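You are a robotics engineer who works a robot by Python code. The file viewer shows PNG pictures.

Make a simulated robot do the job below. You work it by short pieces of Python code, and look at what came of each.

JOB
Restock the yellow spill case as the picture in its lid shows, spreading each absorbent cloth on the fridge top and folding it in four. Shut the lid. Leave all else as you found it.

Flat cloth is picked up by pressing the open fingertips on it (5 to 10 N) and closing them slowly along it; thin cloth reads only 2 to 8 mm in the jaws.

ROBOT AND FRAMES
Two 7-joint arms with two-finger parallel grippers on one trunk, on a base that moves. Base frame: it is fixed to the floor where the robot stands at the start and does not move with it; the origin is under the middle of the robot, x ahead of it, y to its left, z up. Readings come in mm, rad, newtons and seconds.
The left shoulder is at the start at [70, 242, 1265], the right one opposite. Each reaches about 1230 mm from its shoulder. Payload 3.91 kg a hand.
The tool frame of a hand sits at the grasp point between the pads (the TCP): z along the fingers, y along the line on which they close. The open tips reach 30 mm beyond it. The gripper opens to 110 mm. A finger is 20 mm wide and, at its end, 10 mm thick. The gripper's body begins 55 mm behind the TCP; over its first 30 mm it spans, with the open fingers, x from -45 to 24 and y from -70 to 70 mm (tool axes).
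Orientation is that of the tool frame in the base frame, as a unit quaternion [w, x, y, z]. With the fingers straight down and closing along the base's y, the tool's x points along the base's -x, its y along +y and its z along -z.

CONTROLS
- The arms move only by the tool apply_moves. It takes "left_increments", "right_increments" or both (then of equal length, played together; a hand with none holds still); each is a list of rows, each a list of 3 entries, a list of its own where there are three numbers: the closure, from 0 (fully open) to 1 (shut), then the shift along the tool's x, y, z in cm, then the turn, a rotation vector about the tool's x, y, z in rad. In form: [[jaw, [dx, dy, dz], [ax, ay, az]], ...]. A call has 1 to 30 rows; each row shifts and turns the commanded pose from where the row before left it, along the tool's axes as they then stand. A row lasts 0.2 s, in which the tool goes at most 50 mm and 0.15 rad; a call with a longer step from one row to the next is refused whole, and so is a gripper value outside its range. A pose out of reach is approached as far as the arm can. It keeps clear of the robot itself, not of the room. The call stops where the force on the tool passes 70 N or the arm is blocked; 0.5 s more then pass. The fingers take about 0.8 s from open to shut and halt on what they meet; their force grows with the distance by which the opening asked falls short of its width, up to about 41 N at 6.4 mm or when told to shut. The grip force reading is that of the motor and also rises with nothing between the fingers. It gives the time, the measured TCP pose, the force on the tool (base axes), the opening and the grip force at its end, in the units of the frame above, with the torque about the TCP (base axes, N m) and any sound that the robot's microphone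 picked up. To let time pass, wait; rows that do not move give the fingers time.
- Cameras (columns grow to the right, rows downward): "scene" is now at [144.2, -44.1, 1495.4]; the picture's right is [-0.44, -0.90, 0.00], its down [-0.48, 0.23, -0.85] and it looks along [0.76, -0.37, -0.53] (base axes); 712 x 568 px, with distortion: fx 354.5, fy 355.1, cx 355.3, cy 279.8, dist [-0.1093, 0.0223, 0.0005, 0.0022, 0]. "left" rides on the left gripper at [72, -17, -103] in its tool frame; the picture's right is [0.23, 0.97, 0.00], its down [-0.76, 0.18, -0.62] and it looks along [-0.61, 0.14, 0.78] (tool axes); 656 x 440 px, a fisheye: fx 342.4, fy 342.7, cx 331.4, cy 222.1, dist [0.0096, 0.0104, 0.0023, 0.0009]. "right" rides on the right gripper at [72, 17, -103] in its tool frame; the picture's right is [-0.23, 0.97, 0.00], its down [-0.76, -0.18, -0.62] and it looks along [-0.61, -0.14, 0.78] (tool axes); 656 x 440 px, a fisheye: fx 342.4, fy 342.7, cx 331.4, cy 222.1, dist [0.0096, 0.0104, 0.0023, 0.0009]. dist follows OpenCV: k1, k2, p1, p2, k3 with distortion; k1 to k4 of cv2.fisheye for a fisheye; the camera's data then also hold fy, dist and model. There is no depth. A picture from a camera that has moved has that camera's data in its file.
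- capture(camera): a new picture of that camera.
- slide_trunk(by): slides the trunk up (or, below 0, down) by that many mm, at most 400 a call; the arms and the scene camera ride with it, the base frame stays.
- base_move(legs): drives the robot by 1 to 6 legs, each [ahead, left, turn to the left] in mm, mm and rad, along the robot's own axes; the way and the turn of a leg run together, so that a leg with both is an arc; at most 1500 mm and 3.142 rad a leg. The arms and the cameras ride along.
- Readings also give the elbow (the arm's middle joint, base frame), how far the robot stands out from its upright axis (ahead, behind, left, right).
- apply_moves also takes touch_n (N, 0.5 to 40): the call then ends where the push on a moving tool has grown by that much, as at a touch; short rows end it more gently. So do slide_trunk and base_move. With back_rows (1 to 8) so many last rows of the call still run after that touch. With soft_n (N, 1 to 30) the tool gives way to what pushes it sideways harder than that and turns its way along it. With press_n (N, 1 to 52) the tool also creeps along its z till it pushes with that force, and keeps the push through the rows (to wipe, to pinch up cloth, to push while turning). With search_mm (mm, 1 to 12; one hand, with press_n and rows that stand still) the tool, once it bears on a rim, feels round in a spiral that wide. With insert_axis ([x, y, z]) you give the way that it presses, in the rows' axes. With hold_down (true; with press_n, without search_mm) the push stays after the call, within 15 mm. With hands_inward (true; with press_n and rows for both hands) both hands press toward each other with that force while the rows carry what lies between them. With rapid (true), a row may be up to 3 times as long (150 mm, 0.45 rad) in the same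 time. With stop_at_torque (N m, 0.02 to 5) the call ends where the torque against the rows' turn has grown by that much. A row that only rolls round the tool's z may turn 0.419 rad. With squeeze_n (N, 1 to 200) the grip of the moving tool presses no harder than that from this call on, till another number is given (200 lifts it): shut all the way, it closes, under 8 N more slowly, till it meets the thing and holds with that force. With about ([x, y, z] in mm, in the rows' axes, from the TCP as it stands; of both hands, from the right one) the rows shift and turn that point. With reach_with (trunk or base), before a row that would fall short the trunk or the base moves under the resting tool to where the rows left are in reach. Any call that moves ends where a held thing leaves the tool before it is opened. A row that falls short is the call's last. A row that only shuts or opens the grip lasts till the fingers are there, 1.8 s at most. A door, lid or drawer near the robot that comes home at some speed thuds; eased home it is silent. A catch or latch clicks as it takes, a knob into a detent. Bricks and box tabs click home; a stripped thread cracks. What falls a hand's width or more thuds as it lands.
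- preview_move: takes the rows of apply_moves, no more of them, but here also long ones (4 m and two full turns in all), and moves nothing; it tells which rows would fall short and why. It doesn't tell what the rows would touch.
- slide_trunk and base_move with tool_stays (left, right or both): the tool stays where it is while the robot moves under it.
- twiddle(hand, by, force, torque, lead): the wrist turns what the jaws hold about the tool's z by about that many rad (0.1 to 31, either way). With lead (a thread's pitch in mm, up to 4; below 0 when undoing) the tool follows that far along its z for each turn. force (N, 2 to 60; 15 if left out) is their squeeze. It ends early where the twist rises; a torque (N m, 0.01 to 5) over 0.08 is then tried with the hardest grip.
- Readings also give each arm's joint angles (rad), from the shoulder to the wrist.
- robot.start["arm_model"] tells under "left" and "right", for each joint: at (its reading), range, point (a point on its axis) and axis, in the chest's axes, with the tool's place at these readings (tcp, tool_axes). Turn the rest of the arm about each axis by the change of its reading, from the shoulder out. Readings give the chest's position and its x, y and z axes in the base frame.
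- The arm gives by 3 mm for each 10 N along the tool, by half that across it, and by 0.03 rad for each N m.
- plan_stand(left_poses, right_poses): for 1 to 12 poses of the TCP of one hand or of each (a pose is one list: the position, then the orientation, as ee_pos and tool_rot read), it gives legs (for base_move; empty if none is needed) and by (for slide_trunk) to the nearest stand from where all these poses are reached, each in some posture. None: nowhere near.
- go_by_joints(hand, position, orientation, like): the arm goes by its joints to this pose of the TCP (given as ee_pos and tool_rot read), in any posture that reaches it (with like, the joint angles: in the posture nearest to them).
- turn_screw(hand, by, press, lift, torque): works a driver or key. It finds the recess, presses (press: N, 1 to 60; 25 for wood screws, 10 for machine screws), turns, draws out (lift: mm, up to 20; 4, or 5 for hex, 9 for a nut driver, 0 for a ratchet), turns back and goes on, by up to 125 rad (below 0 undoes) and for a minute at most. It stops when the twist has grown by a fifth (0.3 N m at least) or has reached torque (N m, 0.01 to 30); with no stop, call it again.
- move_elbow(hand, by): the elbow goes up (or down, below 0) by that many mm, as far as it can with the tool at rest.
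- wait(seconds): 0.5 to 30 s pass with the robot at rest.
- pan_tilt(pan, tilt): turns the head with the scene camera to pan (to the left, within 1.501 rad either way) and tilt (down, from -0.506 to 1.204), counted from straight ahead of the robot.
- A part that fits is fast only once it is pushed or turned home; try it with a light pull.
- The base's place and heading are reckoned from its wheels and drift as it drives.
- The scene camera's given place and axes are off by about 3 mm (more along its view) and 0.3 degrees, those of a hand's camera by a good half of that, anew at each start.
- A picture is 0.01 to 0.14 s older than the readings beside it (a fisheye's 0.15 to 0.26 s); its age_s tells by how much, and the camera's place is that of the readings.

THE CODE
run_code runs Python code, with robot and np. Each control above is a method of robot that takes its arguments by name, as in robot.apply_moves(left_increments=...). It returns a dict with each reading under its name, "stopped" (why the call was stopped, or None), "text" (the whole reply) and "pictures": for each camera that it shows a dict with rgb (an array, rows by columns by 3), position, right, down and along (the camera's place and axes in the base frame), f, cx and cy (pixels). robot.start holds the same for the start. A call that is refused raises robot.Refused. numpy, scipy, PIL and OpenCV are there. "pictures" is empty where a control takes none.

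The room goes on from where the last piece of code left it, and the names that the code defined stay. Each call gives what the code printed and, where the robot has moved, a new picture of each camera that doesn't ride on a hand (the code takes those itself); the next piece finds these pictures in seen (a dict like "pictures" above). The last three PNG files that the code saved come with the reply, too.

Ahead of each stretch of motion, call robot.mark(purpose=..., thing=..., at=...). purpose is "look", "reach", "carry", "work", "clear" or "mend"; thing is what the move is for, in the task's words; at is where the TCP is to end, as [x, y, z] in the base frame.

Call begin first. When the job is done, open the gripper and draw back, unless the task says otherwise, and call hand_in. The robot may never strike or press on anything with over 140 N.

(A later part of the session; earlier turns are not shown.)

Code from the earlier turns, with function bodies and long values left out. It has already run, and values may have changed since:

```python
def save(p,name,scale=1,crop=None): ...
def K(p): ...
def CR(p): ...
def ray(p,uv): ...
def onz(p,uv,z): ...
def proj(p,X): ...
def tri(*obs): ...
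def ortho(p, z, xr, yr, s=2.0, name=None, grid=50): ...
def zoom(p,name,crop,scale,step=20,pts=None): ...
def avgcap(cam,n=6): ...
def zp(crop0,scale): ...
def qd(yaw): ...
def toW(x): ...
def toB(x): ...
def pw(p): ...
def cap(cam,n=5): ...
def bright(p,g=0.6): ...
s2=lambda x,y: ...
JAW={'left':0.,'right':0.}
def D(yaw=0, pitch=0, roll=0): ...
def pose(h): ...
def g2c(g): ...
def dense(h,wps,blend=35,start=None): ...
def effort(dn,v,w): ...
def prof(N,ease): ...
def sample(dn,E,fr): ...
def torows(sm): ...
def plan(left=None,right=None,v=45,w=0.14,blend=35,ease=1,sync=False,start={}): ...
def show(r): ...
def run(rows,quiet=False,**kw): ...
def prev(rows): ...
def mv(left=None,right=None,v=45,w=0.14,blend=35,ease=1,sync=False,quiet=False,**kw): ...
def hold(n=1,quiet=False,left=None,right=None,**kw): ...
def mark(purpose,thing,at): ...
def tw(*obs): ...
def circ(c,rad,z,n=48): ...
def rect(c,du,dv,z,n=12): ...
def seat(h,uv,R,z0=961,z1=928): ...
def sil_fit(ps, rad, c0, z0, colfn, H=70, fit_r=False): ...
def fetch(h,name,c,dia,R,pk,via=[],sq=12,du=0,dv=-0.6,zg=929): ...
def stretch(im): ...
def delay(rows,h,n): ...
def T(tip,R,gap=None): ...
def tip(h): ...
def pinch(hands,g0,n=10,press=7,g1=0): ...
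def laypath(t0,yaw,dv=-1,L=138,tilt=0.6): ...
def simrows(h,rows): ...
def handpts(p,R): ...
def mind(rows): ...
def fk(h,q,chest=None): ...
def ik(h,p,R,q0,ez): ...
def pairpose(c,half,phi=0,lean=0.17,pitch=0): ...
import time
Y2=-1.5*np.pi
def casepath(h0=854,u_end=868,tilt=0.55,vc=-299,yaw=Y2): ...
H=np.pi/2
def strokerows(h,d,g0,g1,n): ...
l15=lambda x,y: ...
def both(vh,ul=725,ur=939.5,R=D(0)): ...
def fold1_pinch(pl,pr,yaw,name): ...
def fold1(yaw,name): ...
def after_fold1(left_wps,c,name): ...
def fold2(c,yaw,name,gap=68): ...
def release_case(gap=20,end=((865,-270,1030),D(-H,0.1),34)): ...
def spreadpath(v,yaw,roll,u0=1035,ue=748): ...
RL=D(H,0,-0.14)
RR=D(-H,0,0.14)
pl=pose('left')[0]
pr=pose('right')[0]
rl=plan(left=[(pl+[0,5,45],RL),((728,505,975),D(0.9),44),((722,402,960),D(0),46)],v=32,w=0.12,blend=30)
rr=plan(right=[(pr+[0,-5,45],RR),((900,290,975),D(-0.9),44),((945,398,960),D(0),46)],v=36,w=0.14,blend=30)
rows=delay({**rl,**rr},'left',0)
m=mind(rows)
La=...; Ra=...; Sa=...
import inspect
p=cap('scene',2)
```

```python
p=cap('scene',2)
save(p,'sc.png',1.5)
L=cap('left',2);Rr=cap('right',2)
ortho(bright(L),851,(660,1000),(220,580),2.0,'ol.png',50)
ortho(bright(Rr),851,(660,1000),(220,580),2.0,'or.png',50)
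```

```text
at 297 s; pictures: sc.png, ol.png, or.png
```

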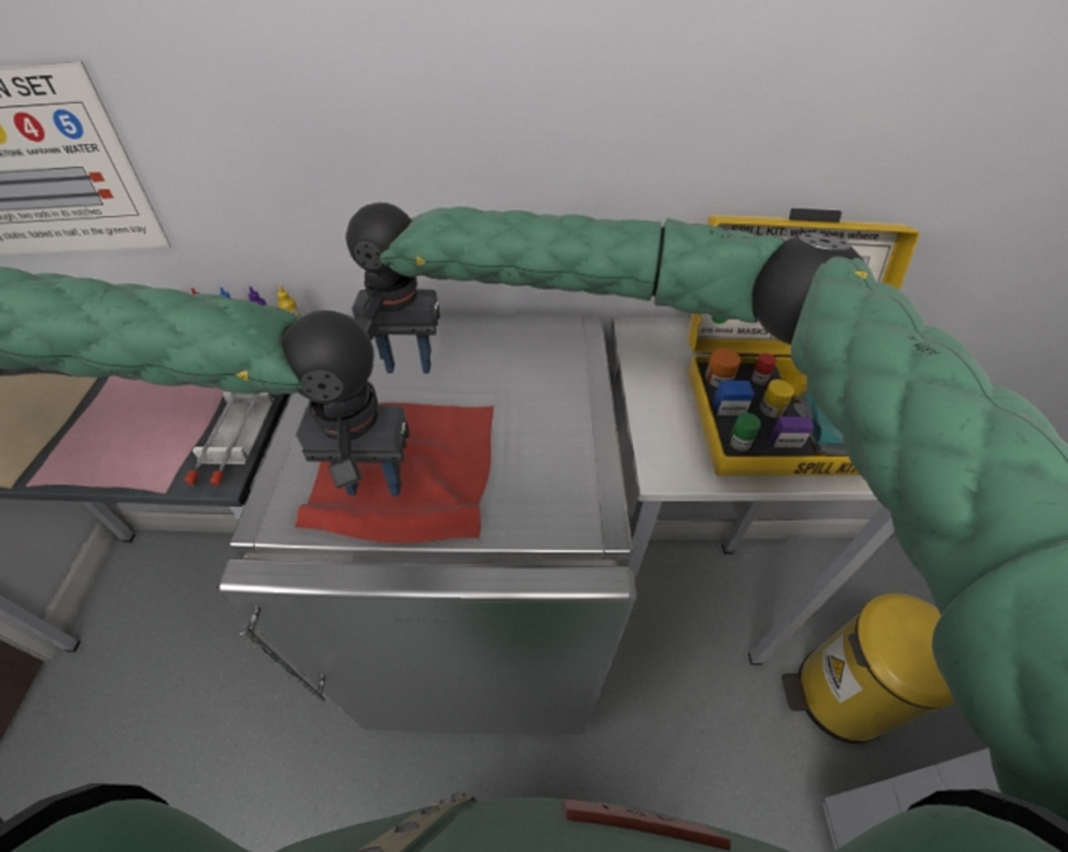

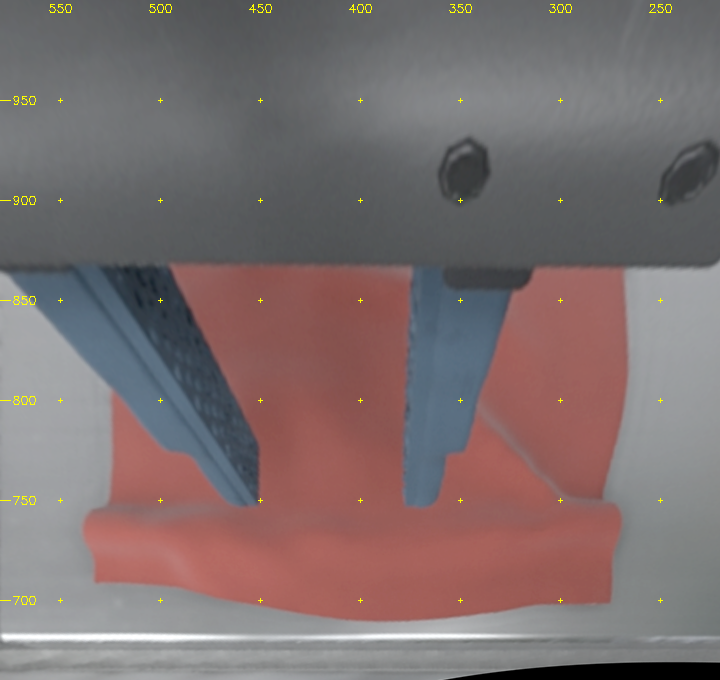

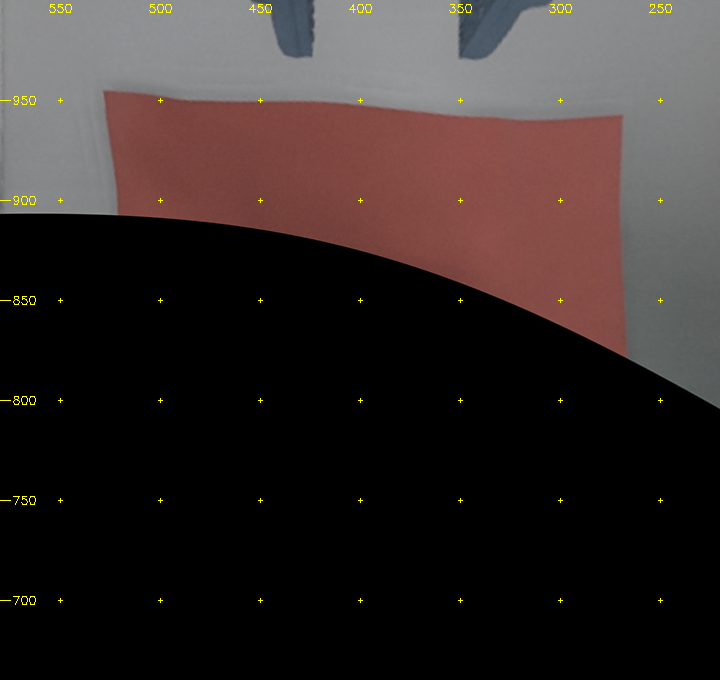

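```python
r=fold1_pinch((708,402),(931,398.5),-0.015,'red absorbent cloth')
L=cap('left',2);Rr=cap('right',2)
save(bright(L),'l.png',1.3);save(bright(Rr),'r.png',1.3)
```

```text
t 303.7 stopped: None
  left [708.2 401.6 881.6] rot [-0.004 -0.    -0.017] F [0.  0.9 6.3] gap 2.3 grip 40.8 q [ 1.62  0.93 -2.1   2.34 -1.91  1.2  -1.69] elb [ 616.  854. 1268.]
  right [931.4 399.5 881.8] rot [ 0.004 -0.008 -0.011] F [-1.1 -1.   8.6] gap 2.3 grip 40.9 q [ 1.32  0.15 -1.61  1.51 -1.83  1.47 -1.75] elb [ 792.  -85. 1134.]
  > left joints allow a turn about the tool's z of: [1.396, -4.887]
  > right joints allow a turn about the tool's z of: [5.061, -1.222]
at 304 s; pictures: scene, l.png, r.png
```

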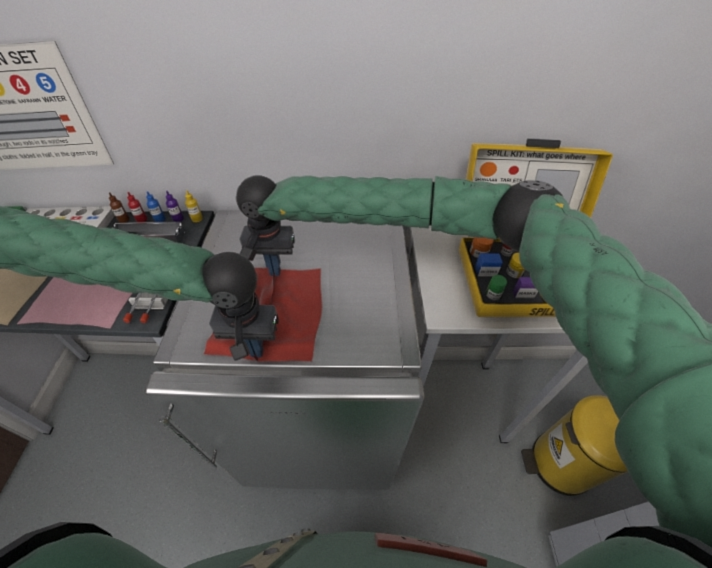

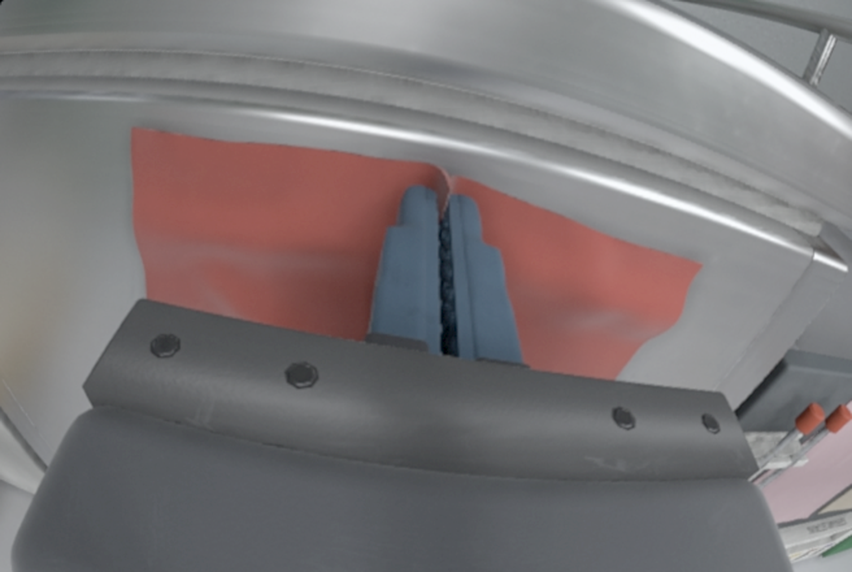

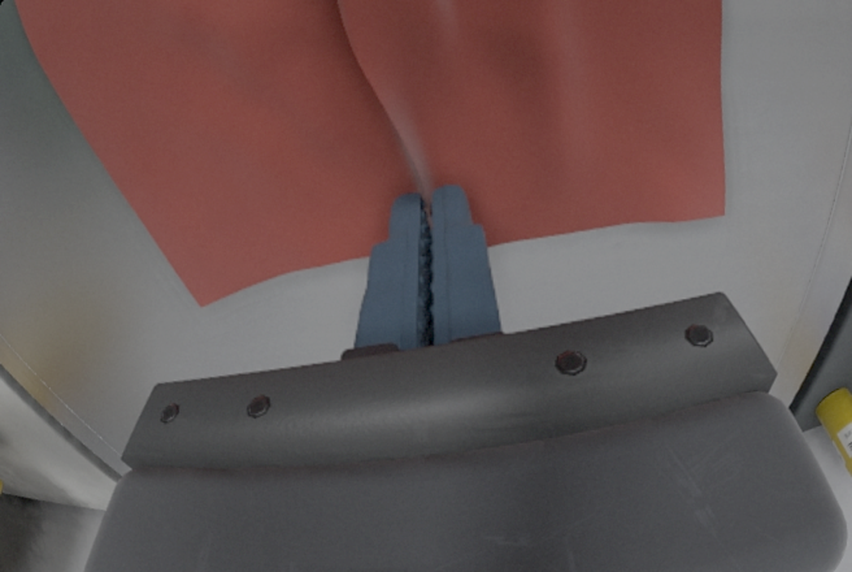

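```python
r=fold1(-0.015,'red absorbent cloth')
L=cap('left',2);Rr=cap('right',2)
save(bright(L),'l.png',1.3);save(bright(Rr),'r.png',1.3)
```

```text
gaps 2.2 2.3
t 310.4 stopped: None
  left [705.6 244.8 885.6] rot [ 0.606 -0.004 -0.014] F [-0.4  0.4  0.8] gap 2.2 grip 41.3 q [ 1.65  0.29 -2.13  2.14 -1.65  1.67 -1.3 ] elb [ 794.  565. 1289.]
  right [928.5 245.  885.7] rot [ 0.602 -0.004 -0.016] F [ 0.  -0.1 -0.2] gap 2.2 grip 41.2 q [ 1.1   0.58 -1.39  1.79 -1.73  1.02 -2.02] elb [ 694. -310. 1062.]
  > left joints allow a turn about the tool's z of: [1.571, -4.363]
  > right joints allow a turn about the tool's z of: [5.585, -0.873]
at 310 s; pictures: scene, l.png, r.png
```

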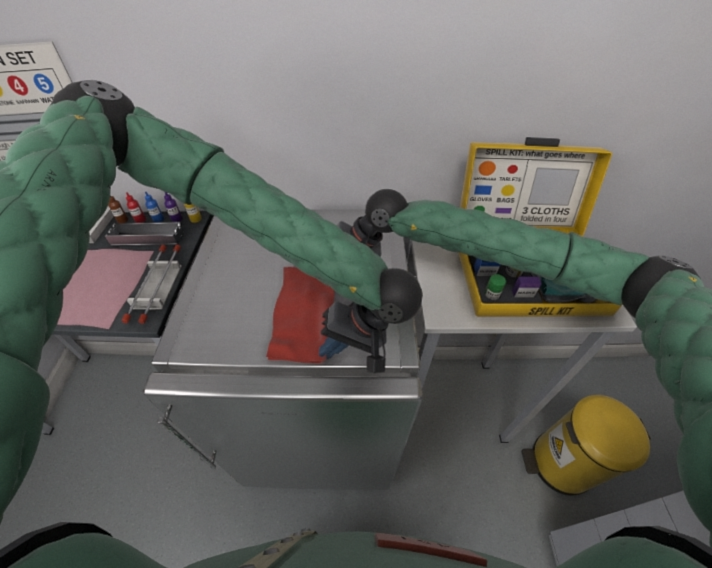

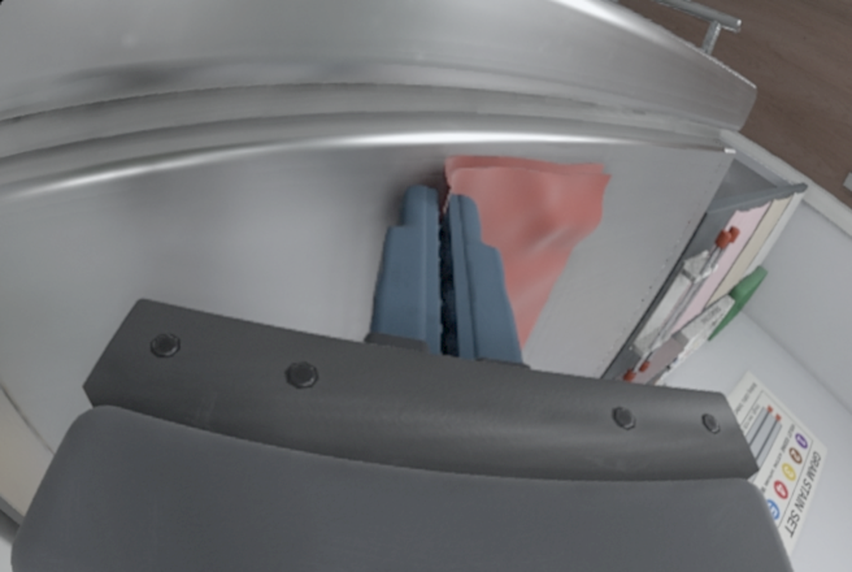

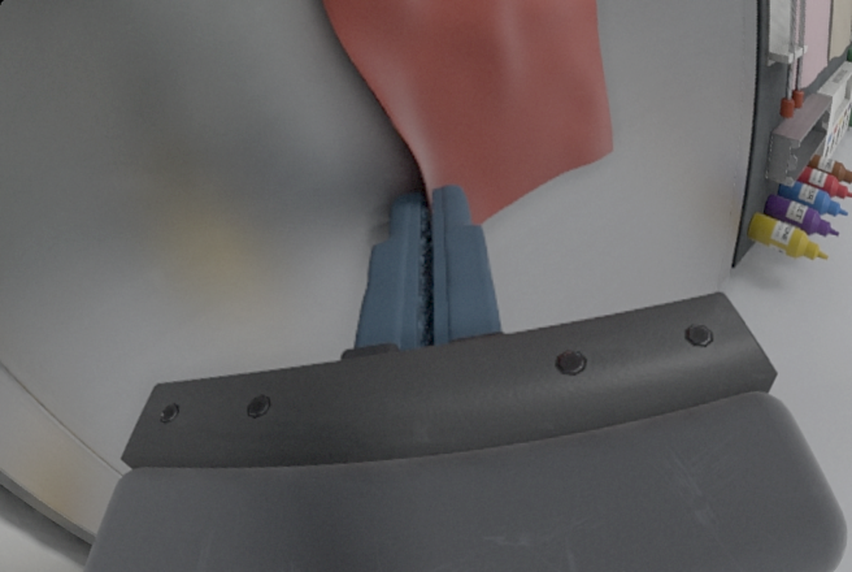

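```python
r=after_fold1([((745,470,1020),D(0),40),((800,620,1050),D(0),46)],(819,307),'red absorbent cloth')
time.sleep(0.4)
Rr=cap('right',3)
ortho(bright(Rr),853,(660,1000),(200,440),2.5,'or.png',20)
p=cap('scene',3)
ortho(p,853,(660,1000),(200,440),2.5,'os.png',20)
```

```text
[82, 82, 80, 74, 60, 53, 61, 81, 105, 123, 142, 156, 171, 171, 154, 147]
16 rows: every row is in reach
t 316.4 stopped: None
  left [ 797.9  620.9 1049. ] rot [-0.006 -0.004 -0.001] F [-0.5  0.6  0.3] gap 45.2 grip 0.2 q [ 1.86  1.33 -1.94  2.18 -1.57  1.45 -2.31] elb [ 424.  958. 1302.]
  right [818.7 314.7 964.1] rot [-0.002 -0.002 -1.567] F [ 0.3 -0.3 -0.1] gap 64.2 grip 0.1 q [ 1.28  0.34 -1.47  1.92 -1.84  1.66 -0.01] elb [ 771. -186. 1123.]
  > left joints allow a turn about the tool's z of: [0.698, -5.236]
  > right joints allow a turn about the tool's z of: [3.142, -2.967]
at 316 s; pictures: scene, or.png, os.png
```

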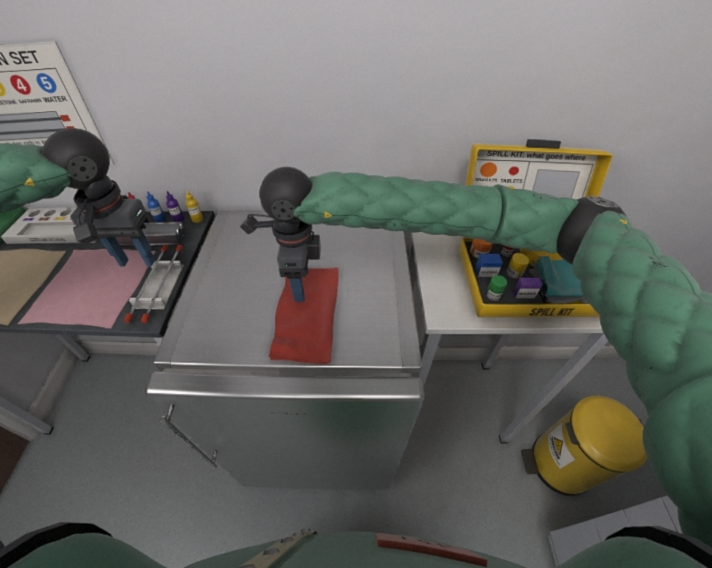

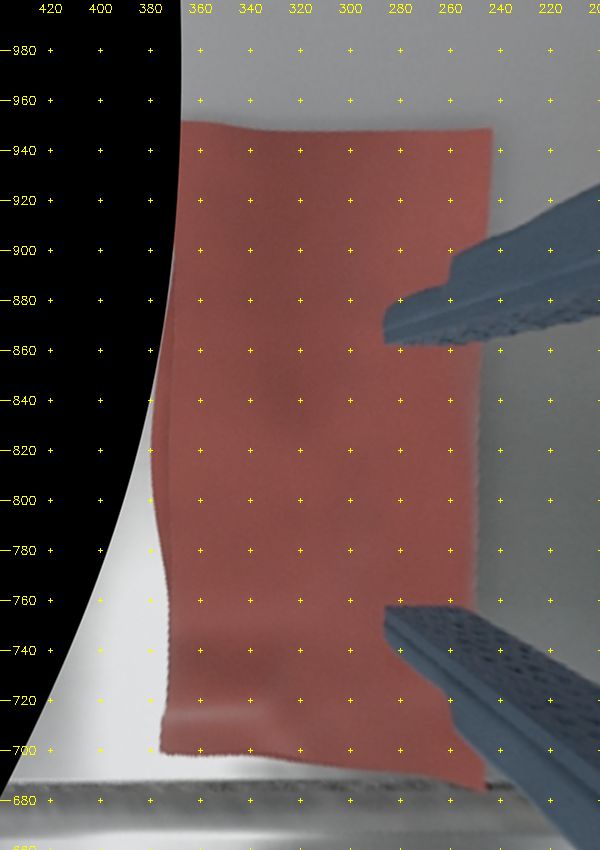

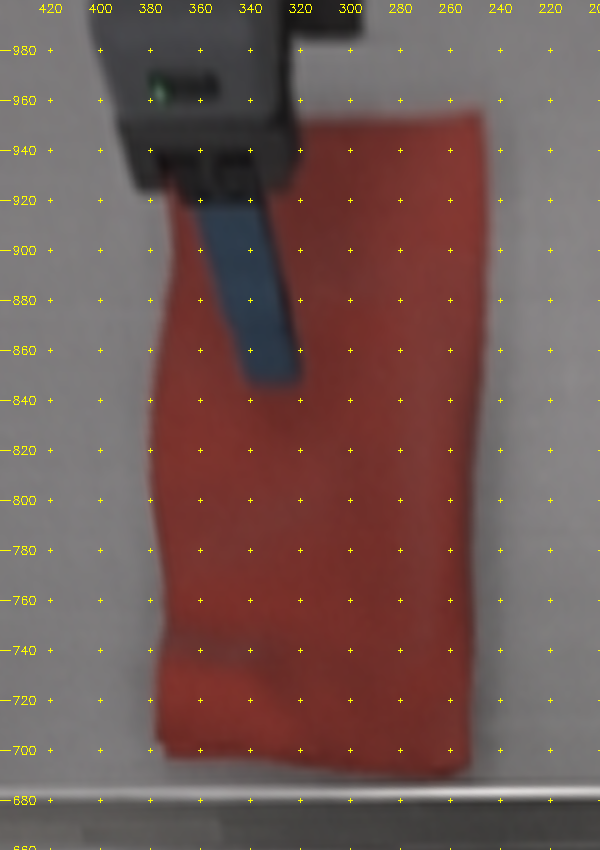

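```python
Rp=fold2((819.5,307.5),-0.005,'red absorbent cloth')
Rr=cap('right',2); L=cap('left',2); p=cap('scene',3)
save(bright(Rr),'r.png',1.3)
zoom(p,'z.png',(220,160,400,380),4)
save(bright(Rp),'rp.png',1.3)
```

```text
t 324.0 stopped: None
  left [ 798.4  620.9 1048.7] rot [-0.006 -0.004 -0.001] F [-0.3  0.3  0.4] gap 45.2 grip 0.0 q [ 1.86  1.33 -1.94  2.17 -1.57  1.45 -2.31] elb [ 425.  958. 1303.]
  right [820.2 308.1 882.3] rot [-0.002 -0.002 -1.58 ] F [-0.1 -0.2  7.4] gap 3.3 grip 41.0 q [ 1.2   0.35 -1.54  1.88 -1.94  1.58 -0.03] elb [ 755. -193. 1084.]
  > right joints allow a turn about the tool's z of: [3.316, -2.967]
t 326.1 stopped: None
  left [ 798.7  620.9 1048.6] rot [-0.006 -0.004 -0.001] F [-0.2  0.3  0.2] gap 45.2 grip 0.0 q [ 1.86  1.33 -1.94  2.17 -1.57  1.45 -2.31] elb [ 425.  958. 1302.]
  right [ 819.   307.1 1008.8] rot [-0.004 -0.005 -1.58 ] F [ 0.2 -0.2 -0.6] gap 3.3 grip 40.9 q [ 1.32  0.35 -1.43  1.95 -1.78  1.7   0.01] elb [ 775. -192. 1146.]
  > right joints allow a turn about the tool's z of: [2.967, -2.967]
at 327 s; pictures: scene, r.png, z.png, rp.png
```

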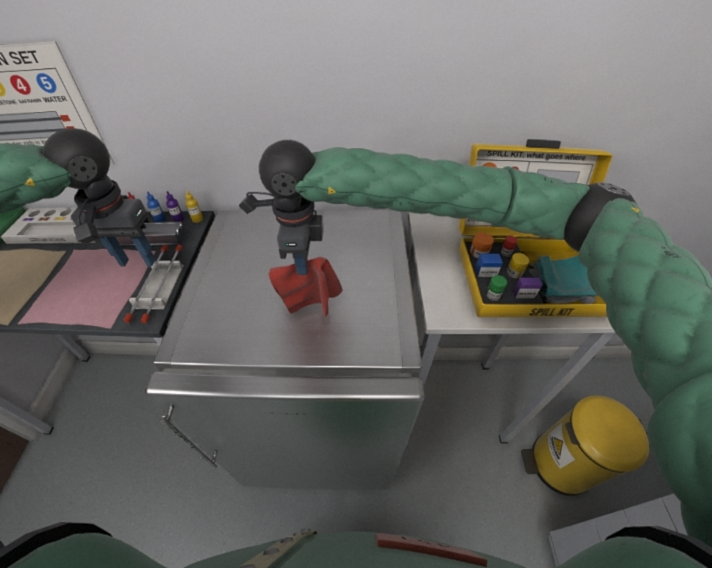

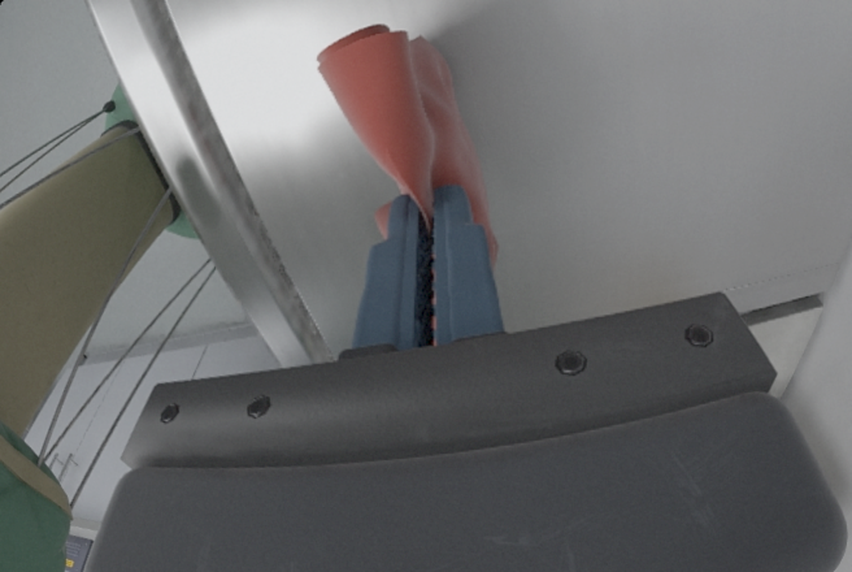

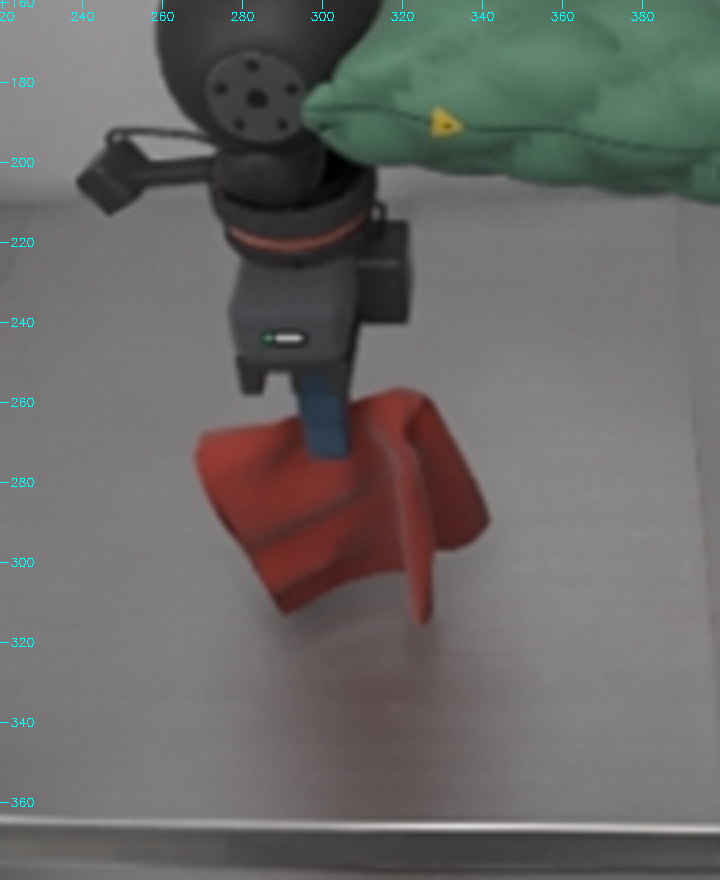

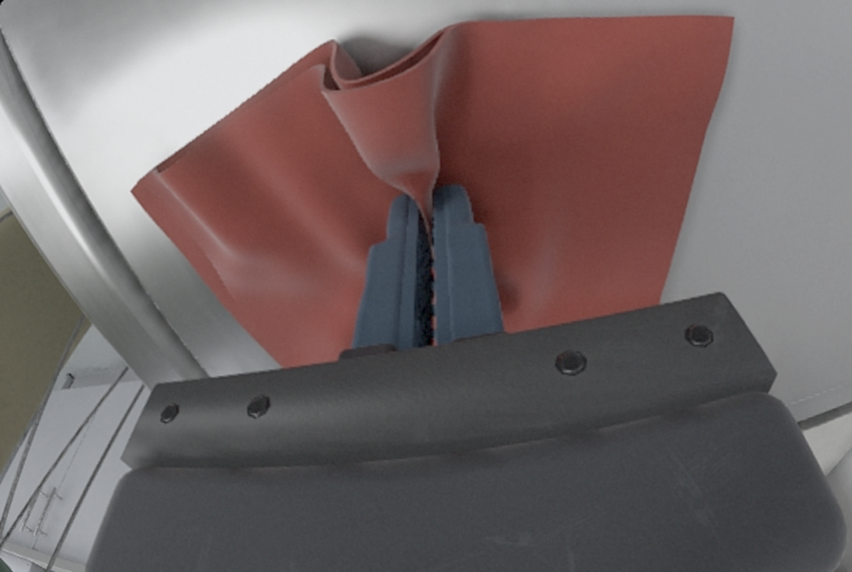

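```python
L=cap('left',3); Rr=cap('right',3); p=cap('scene',5)
save(bright(L),'l.png',1.3)
zoom(bright(p),'z.png',(255,240,355,330),9,step=10)
zoom(bright(Rr),'zr.png',(220,0,420,280),3.5)
```

```text
at 327 s; pictures: l.png, z.png, zr.png
```

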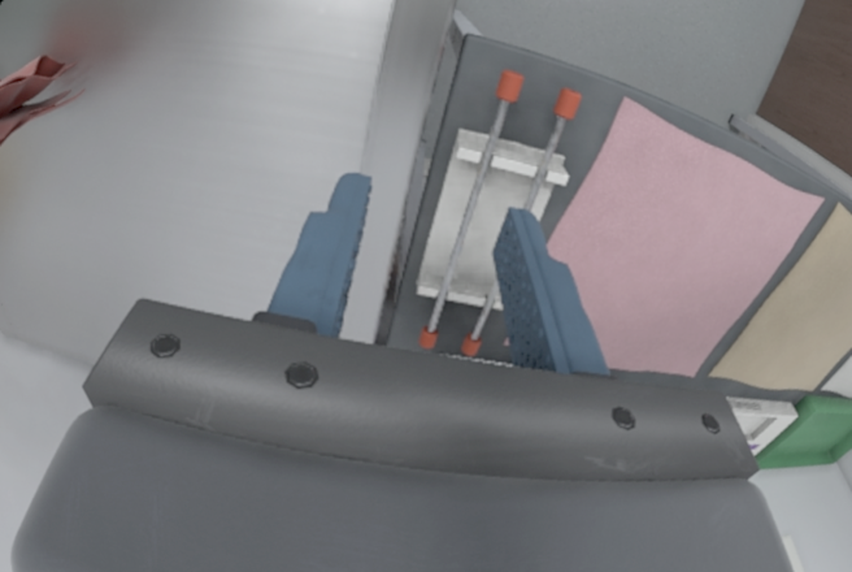

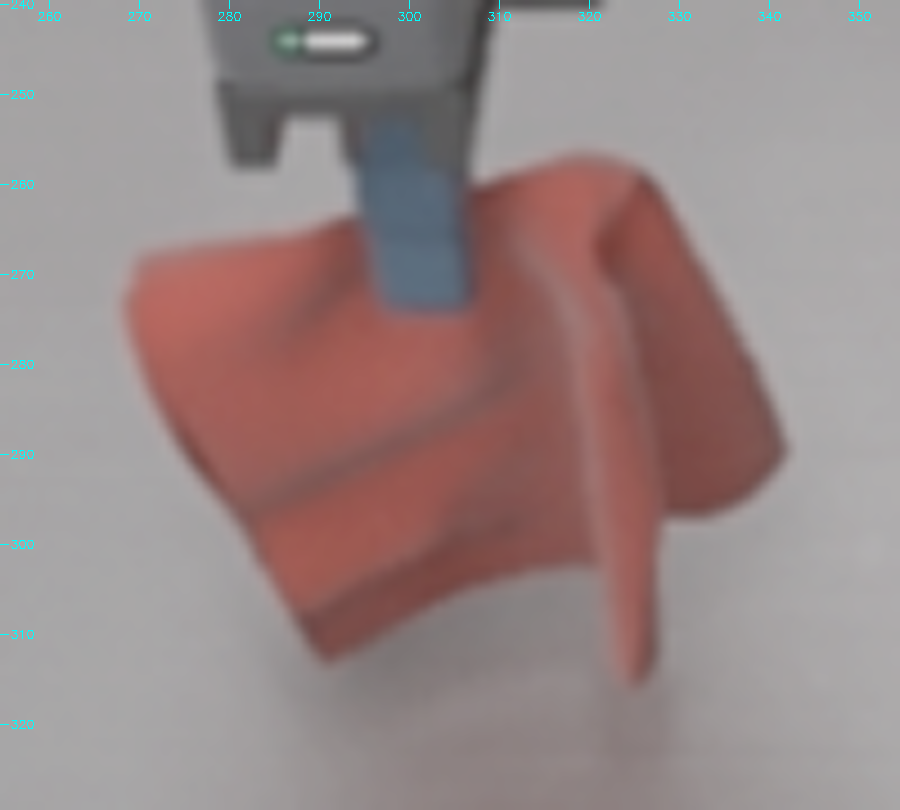

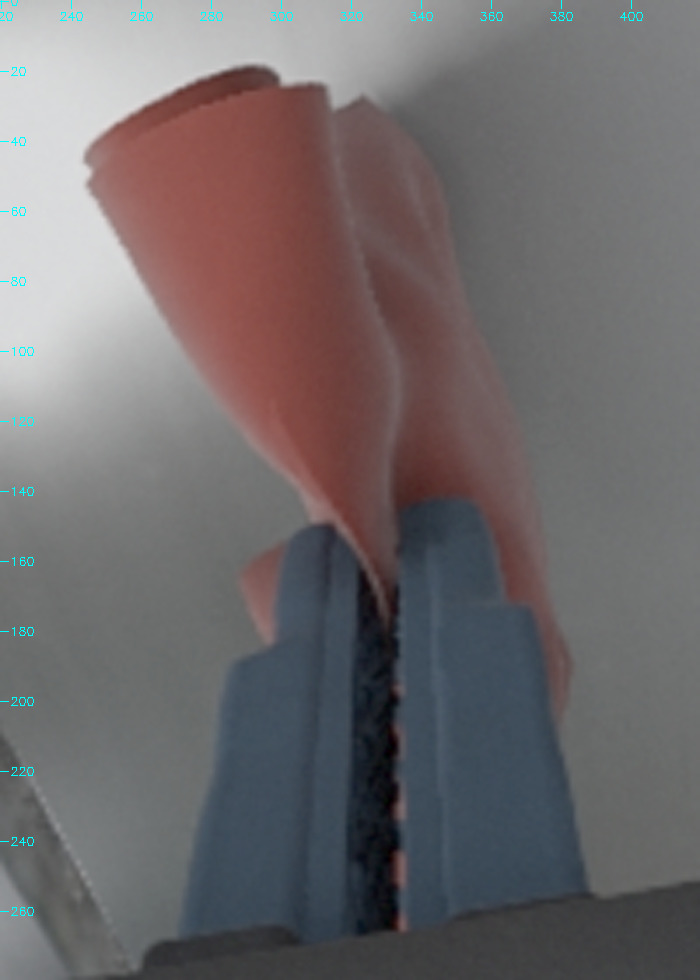

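```python
try:
    print(tri([(p,(325,316)),(Rr,(288,164))]))
    print(tri([(p,(342,290)),(Rr,(383,190))]))
except Exception as e: print(e)
zoom(bright(p),'z.png',(450,200,630,330),6,step=10)
```

```text
setting an array element with a sequence. The requested array has an inhomogeneous shape after 1 dimensions. The detected shape was (2,) + inhomogeneous part.
at 327 s; pictures: z.png
```

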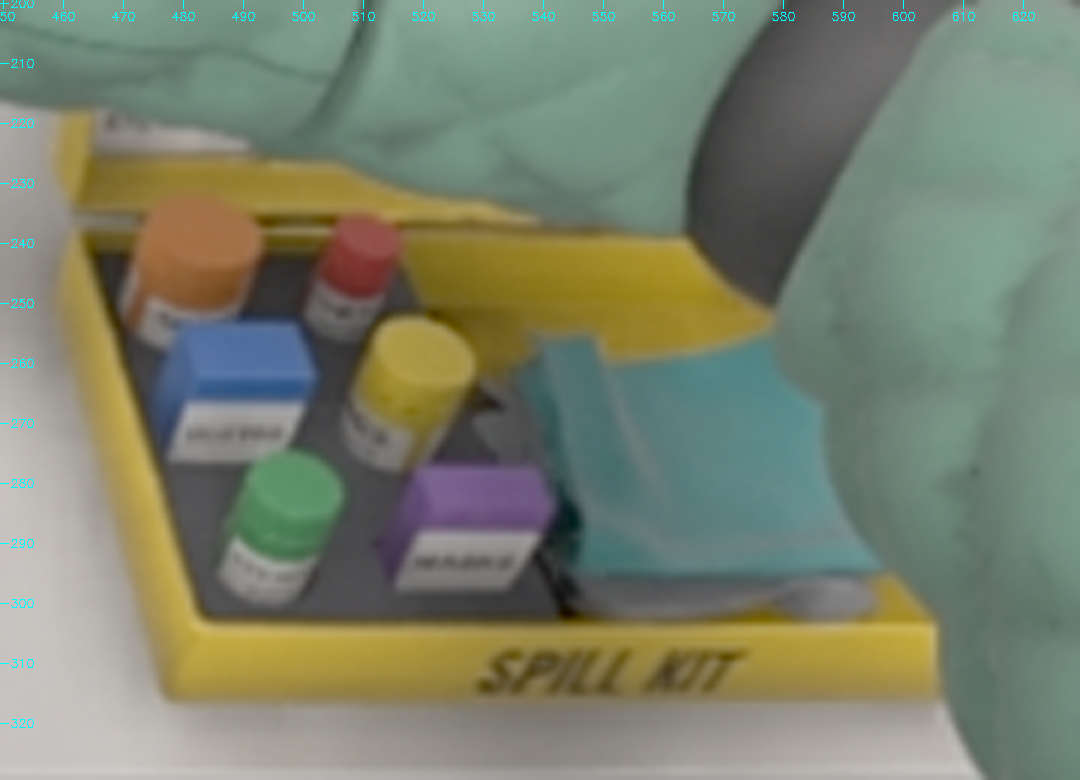

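```python
print(tri((p,(325,316)),(Rr,(288,164))))
print(tri((p,(342,290)),(Rr,(383,190))))
wps=[((845,270,1085),D(-H-0.5),0),((875,60,1098),D(-H-1.4)),((905,-130,1098),D(-H-2.3)),((940,-272,1095),D(Y2+0.05,0.08)),T((984,-299,1048),D(Y2,0.2))]
rows=plan(right=wps,v=40,w=0.14,blend=50,ease=3)
prev(rows)
print(len(rows['right']))
lay=[T((u,-299,z),D(Y2,t)) for u,z,t in [(988,1012,.23),(999,981,.27),(965,961,.33),(930,940,.40),(892,911,.5),(866,888,.55)]]
rr=plan(right=wps+lay,v=100,w=0.4,blend=10)
prev(rr)
```

```text
(array([777.1, 266.3, 890. ]), [1.7, 1.7])
(array([842. , 232.2, 897.3]), [1.0, 1.0])
27 rows: every row is in reach
27
12 rows: every row is in reach
at 327 s; pictures: scene
```

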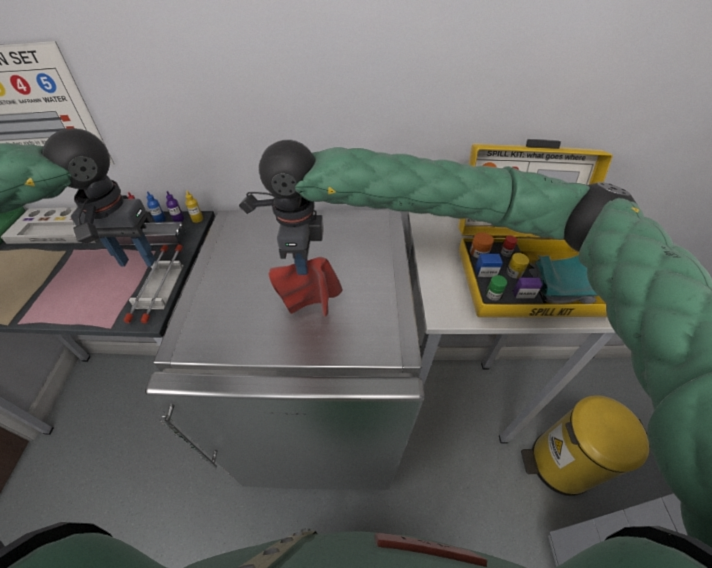

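```python
mark('carry','red absorbent cloth',(978,-299,1077))
r=run(rows)
time.sleep(1)
Rr=cap('right',3); p=cap('scene',4)
save(bright(Rr),'r.png',1.3)
zoom(bright(p),'z.png',(450,130,650,330),5,step=10)
```

```text
t 333.4 stopped: None
  left [ 798.6  619.6 1049. ] rot [-0.006 -0.004 -0.001] F [-0.3  0.3  0.4] gap 45.2 grip 0.0 q [ 1.85  1.33 -1.94  2.17 -1.58  1.44 -2.32] elb [ 424.  958. 1303.]
  right [ 980.9 -298.  1074.5] rot [-0.159 -0.164  1.57 ] F [ 0.4 -0.2 -0.5] gap 3.1 grip 40.9 q [ 1.27  1.2  -1.21  1.78 -1.77  1.5   2.13] elb [ 494. -535. 1217.]
  > right joints allow a turn about the tool's z of: [0.873, -5.061]
at 334 s; pictures: scene, r.png, z.png
```

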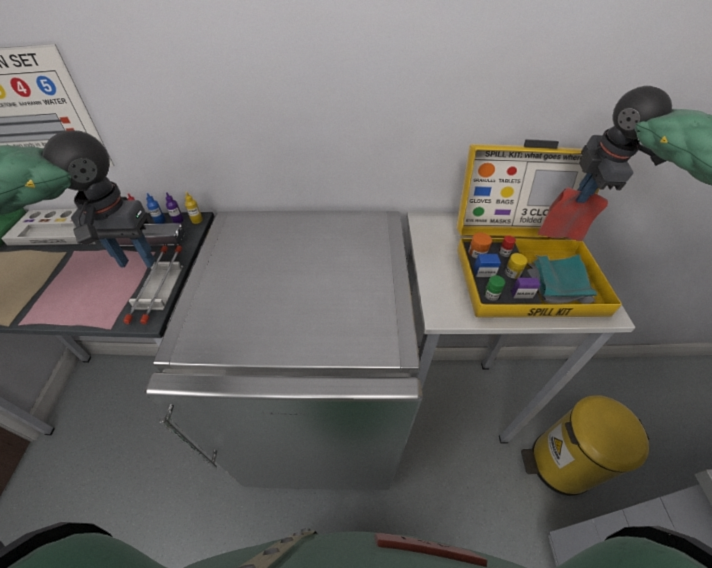

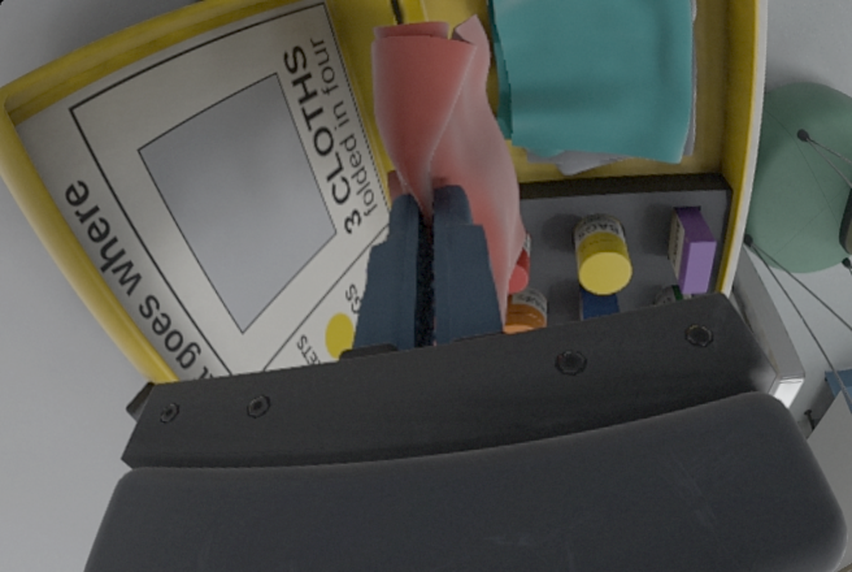

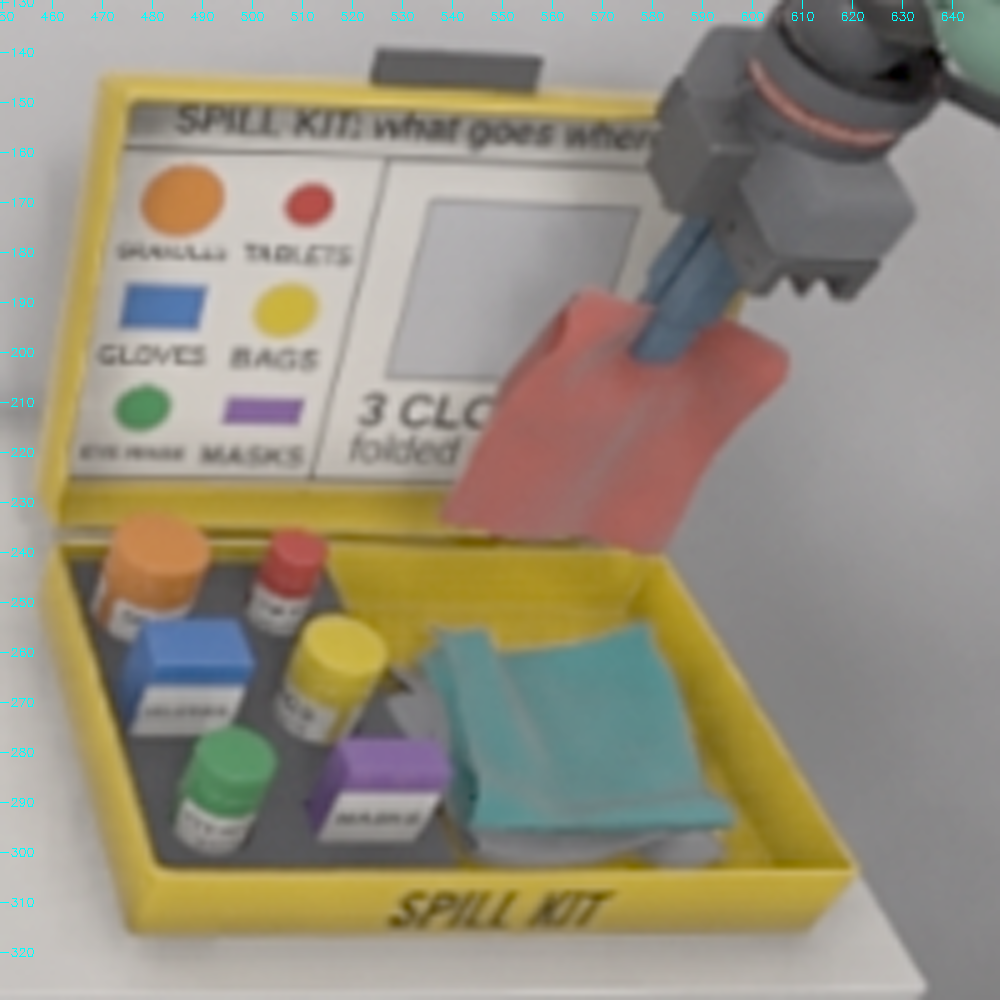

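```python
print(tri((p,(538,233)),(Rr,(403,188))))
print(tri((p,(581,240)),(Rr,(367,12))))
print(tri((p,(607,201)),(Rr,(287,30))))
print(tip('right'))
zoom(bright(Rr),'zr.png',(260,0,560,270),3.5)
ortho(bright(Rr),870,(790,1060),(-420,-160),3,'or.png',20)
```

```text
(array([ 965.3, -226.2,  962.1]), [0.6, 0.6])
(array([ 973.4, -350.6,  935.4]), [0.3, 0.3])
(array([ 985.1, -362.9, 1047.1]), [5.5, 5.5])
[ 987.06965018 -297.89581127 1045.1316377 ]
at 334 s; pictures: zr.png, or.png
```

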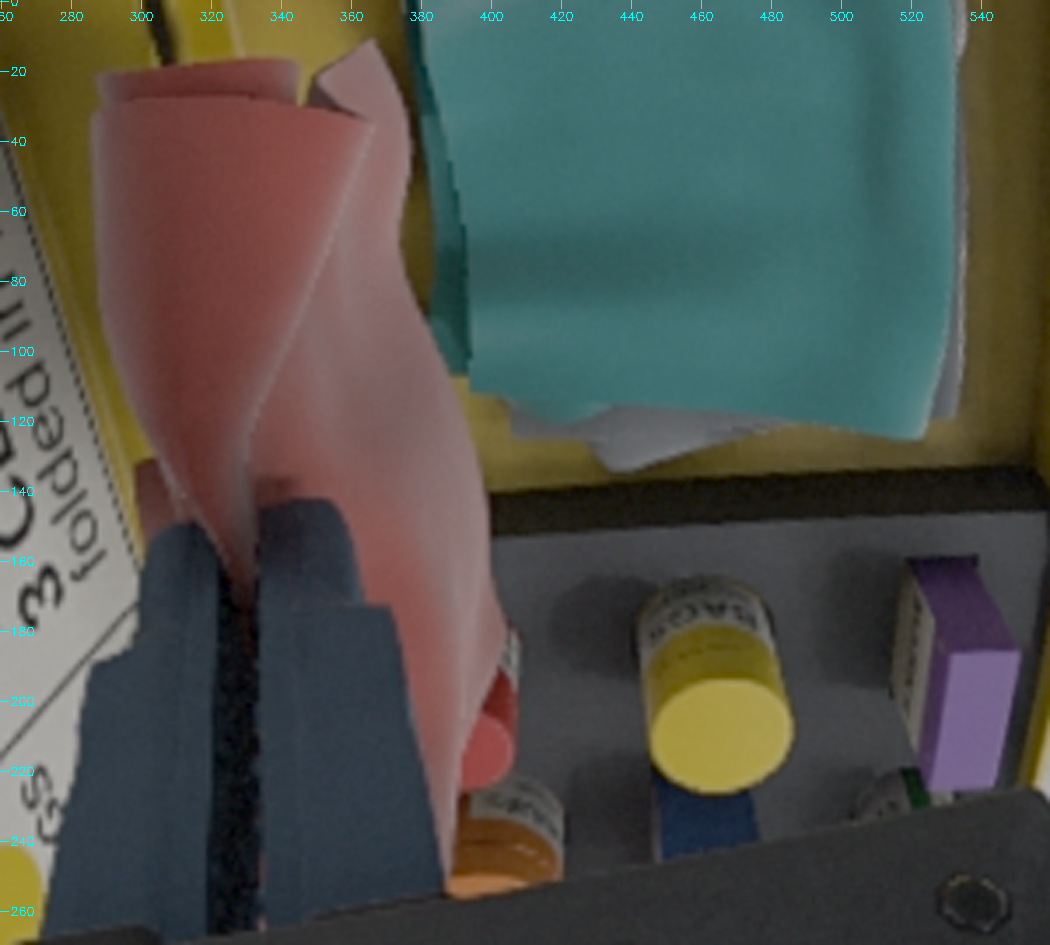

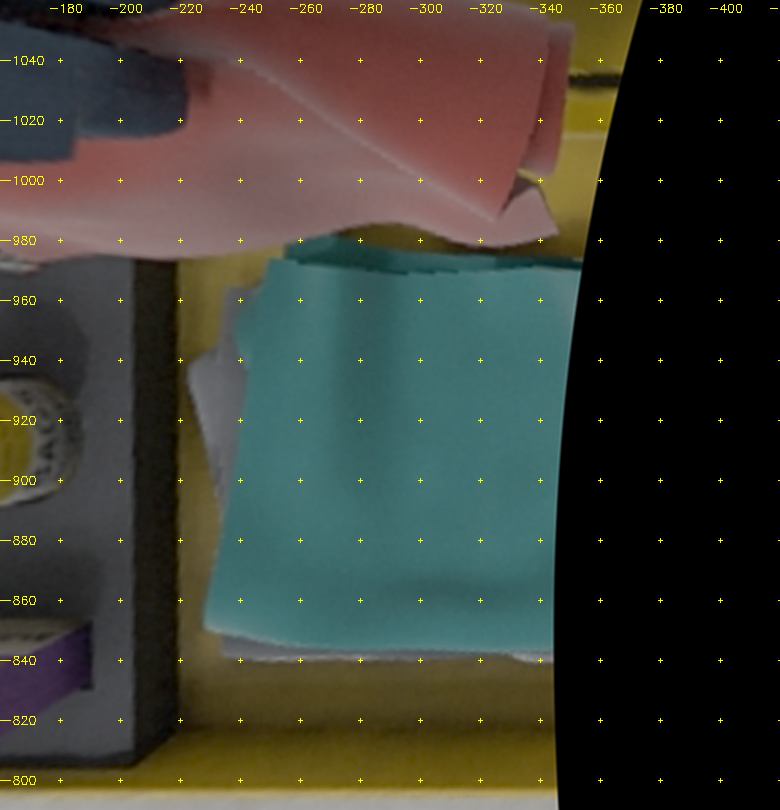

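```python
lay=[T((u,-304,z),D(Y2,t)) for u,z,t in [(989,1012,.23),(995,978,.27),(963,959,.33),(929,939,.40),(892,910,.5),(866,888,.55)]]
mark('carry','red absorbent cloth',(850,-304,914))
r=mv(right=lay,v=17,w=0.1,blend=14,ease=2)
time.sleep(0.5)
Rr=cap('right',3); p=cap('scene',4)
save(bright(Rr),'r.png',1.3)
zoom(bright(p),'z.png',(450,130,650,330),5,step=10)
```

```text
t 337.6 stopped: None
  left [ 798.7  619.4 1049. ] rot [-0.004 -0.004 -0.001] F [-0.6  0.2  0.6] gap 45.2 grip 0.1 q [ 1.85  1.33 -1.93  2.17 -1.57  1.45 -2.32] elb [ 425.  958. 1298.]
  right [ 849.7 -303.7  913.6] rot [-0.423 -0.428  1.531] F [ 0.4  0.  -0.3] gap 3.0 grip 41.1 q [ 0.92  1.47 -1.28  2.12 -2.24  0.91  2.45] elb [ 350. -579. 1219.]
  > right joints allow a turn about the tool's z of: [0.524, -5.411]
at 338 s; pictures: scene, r.png, z.png
```

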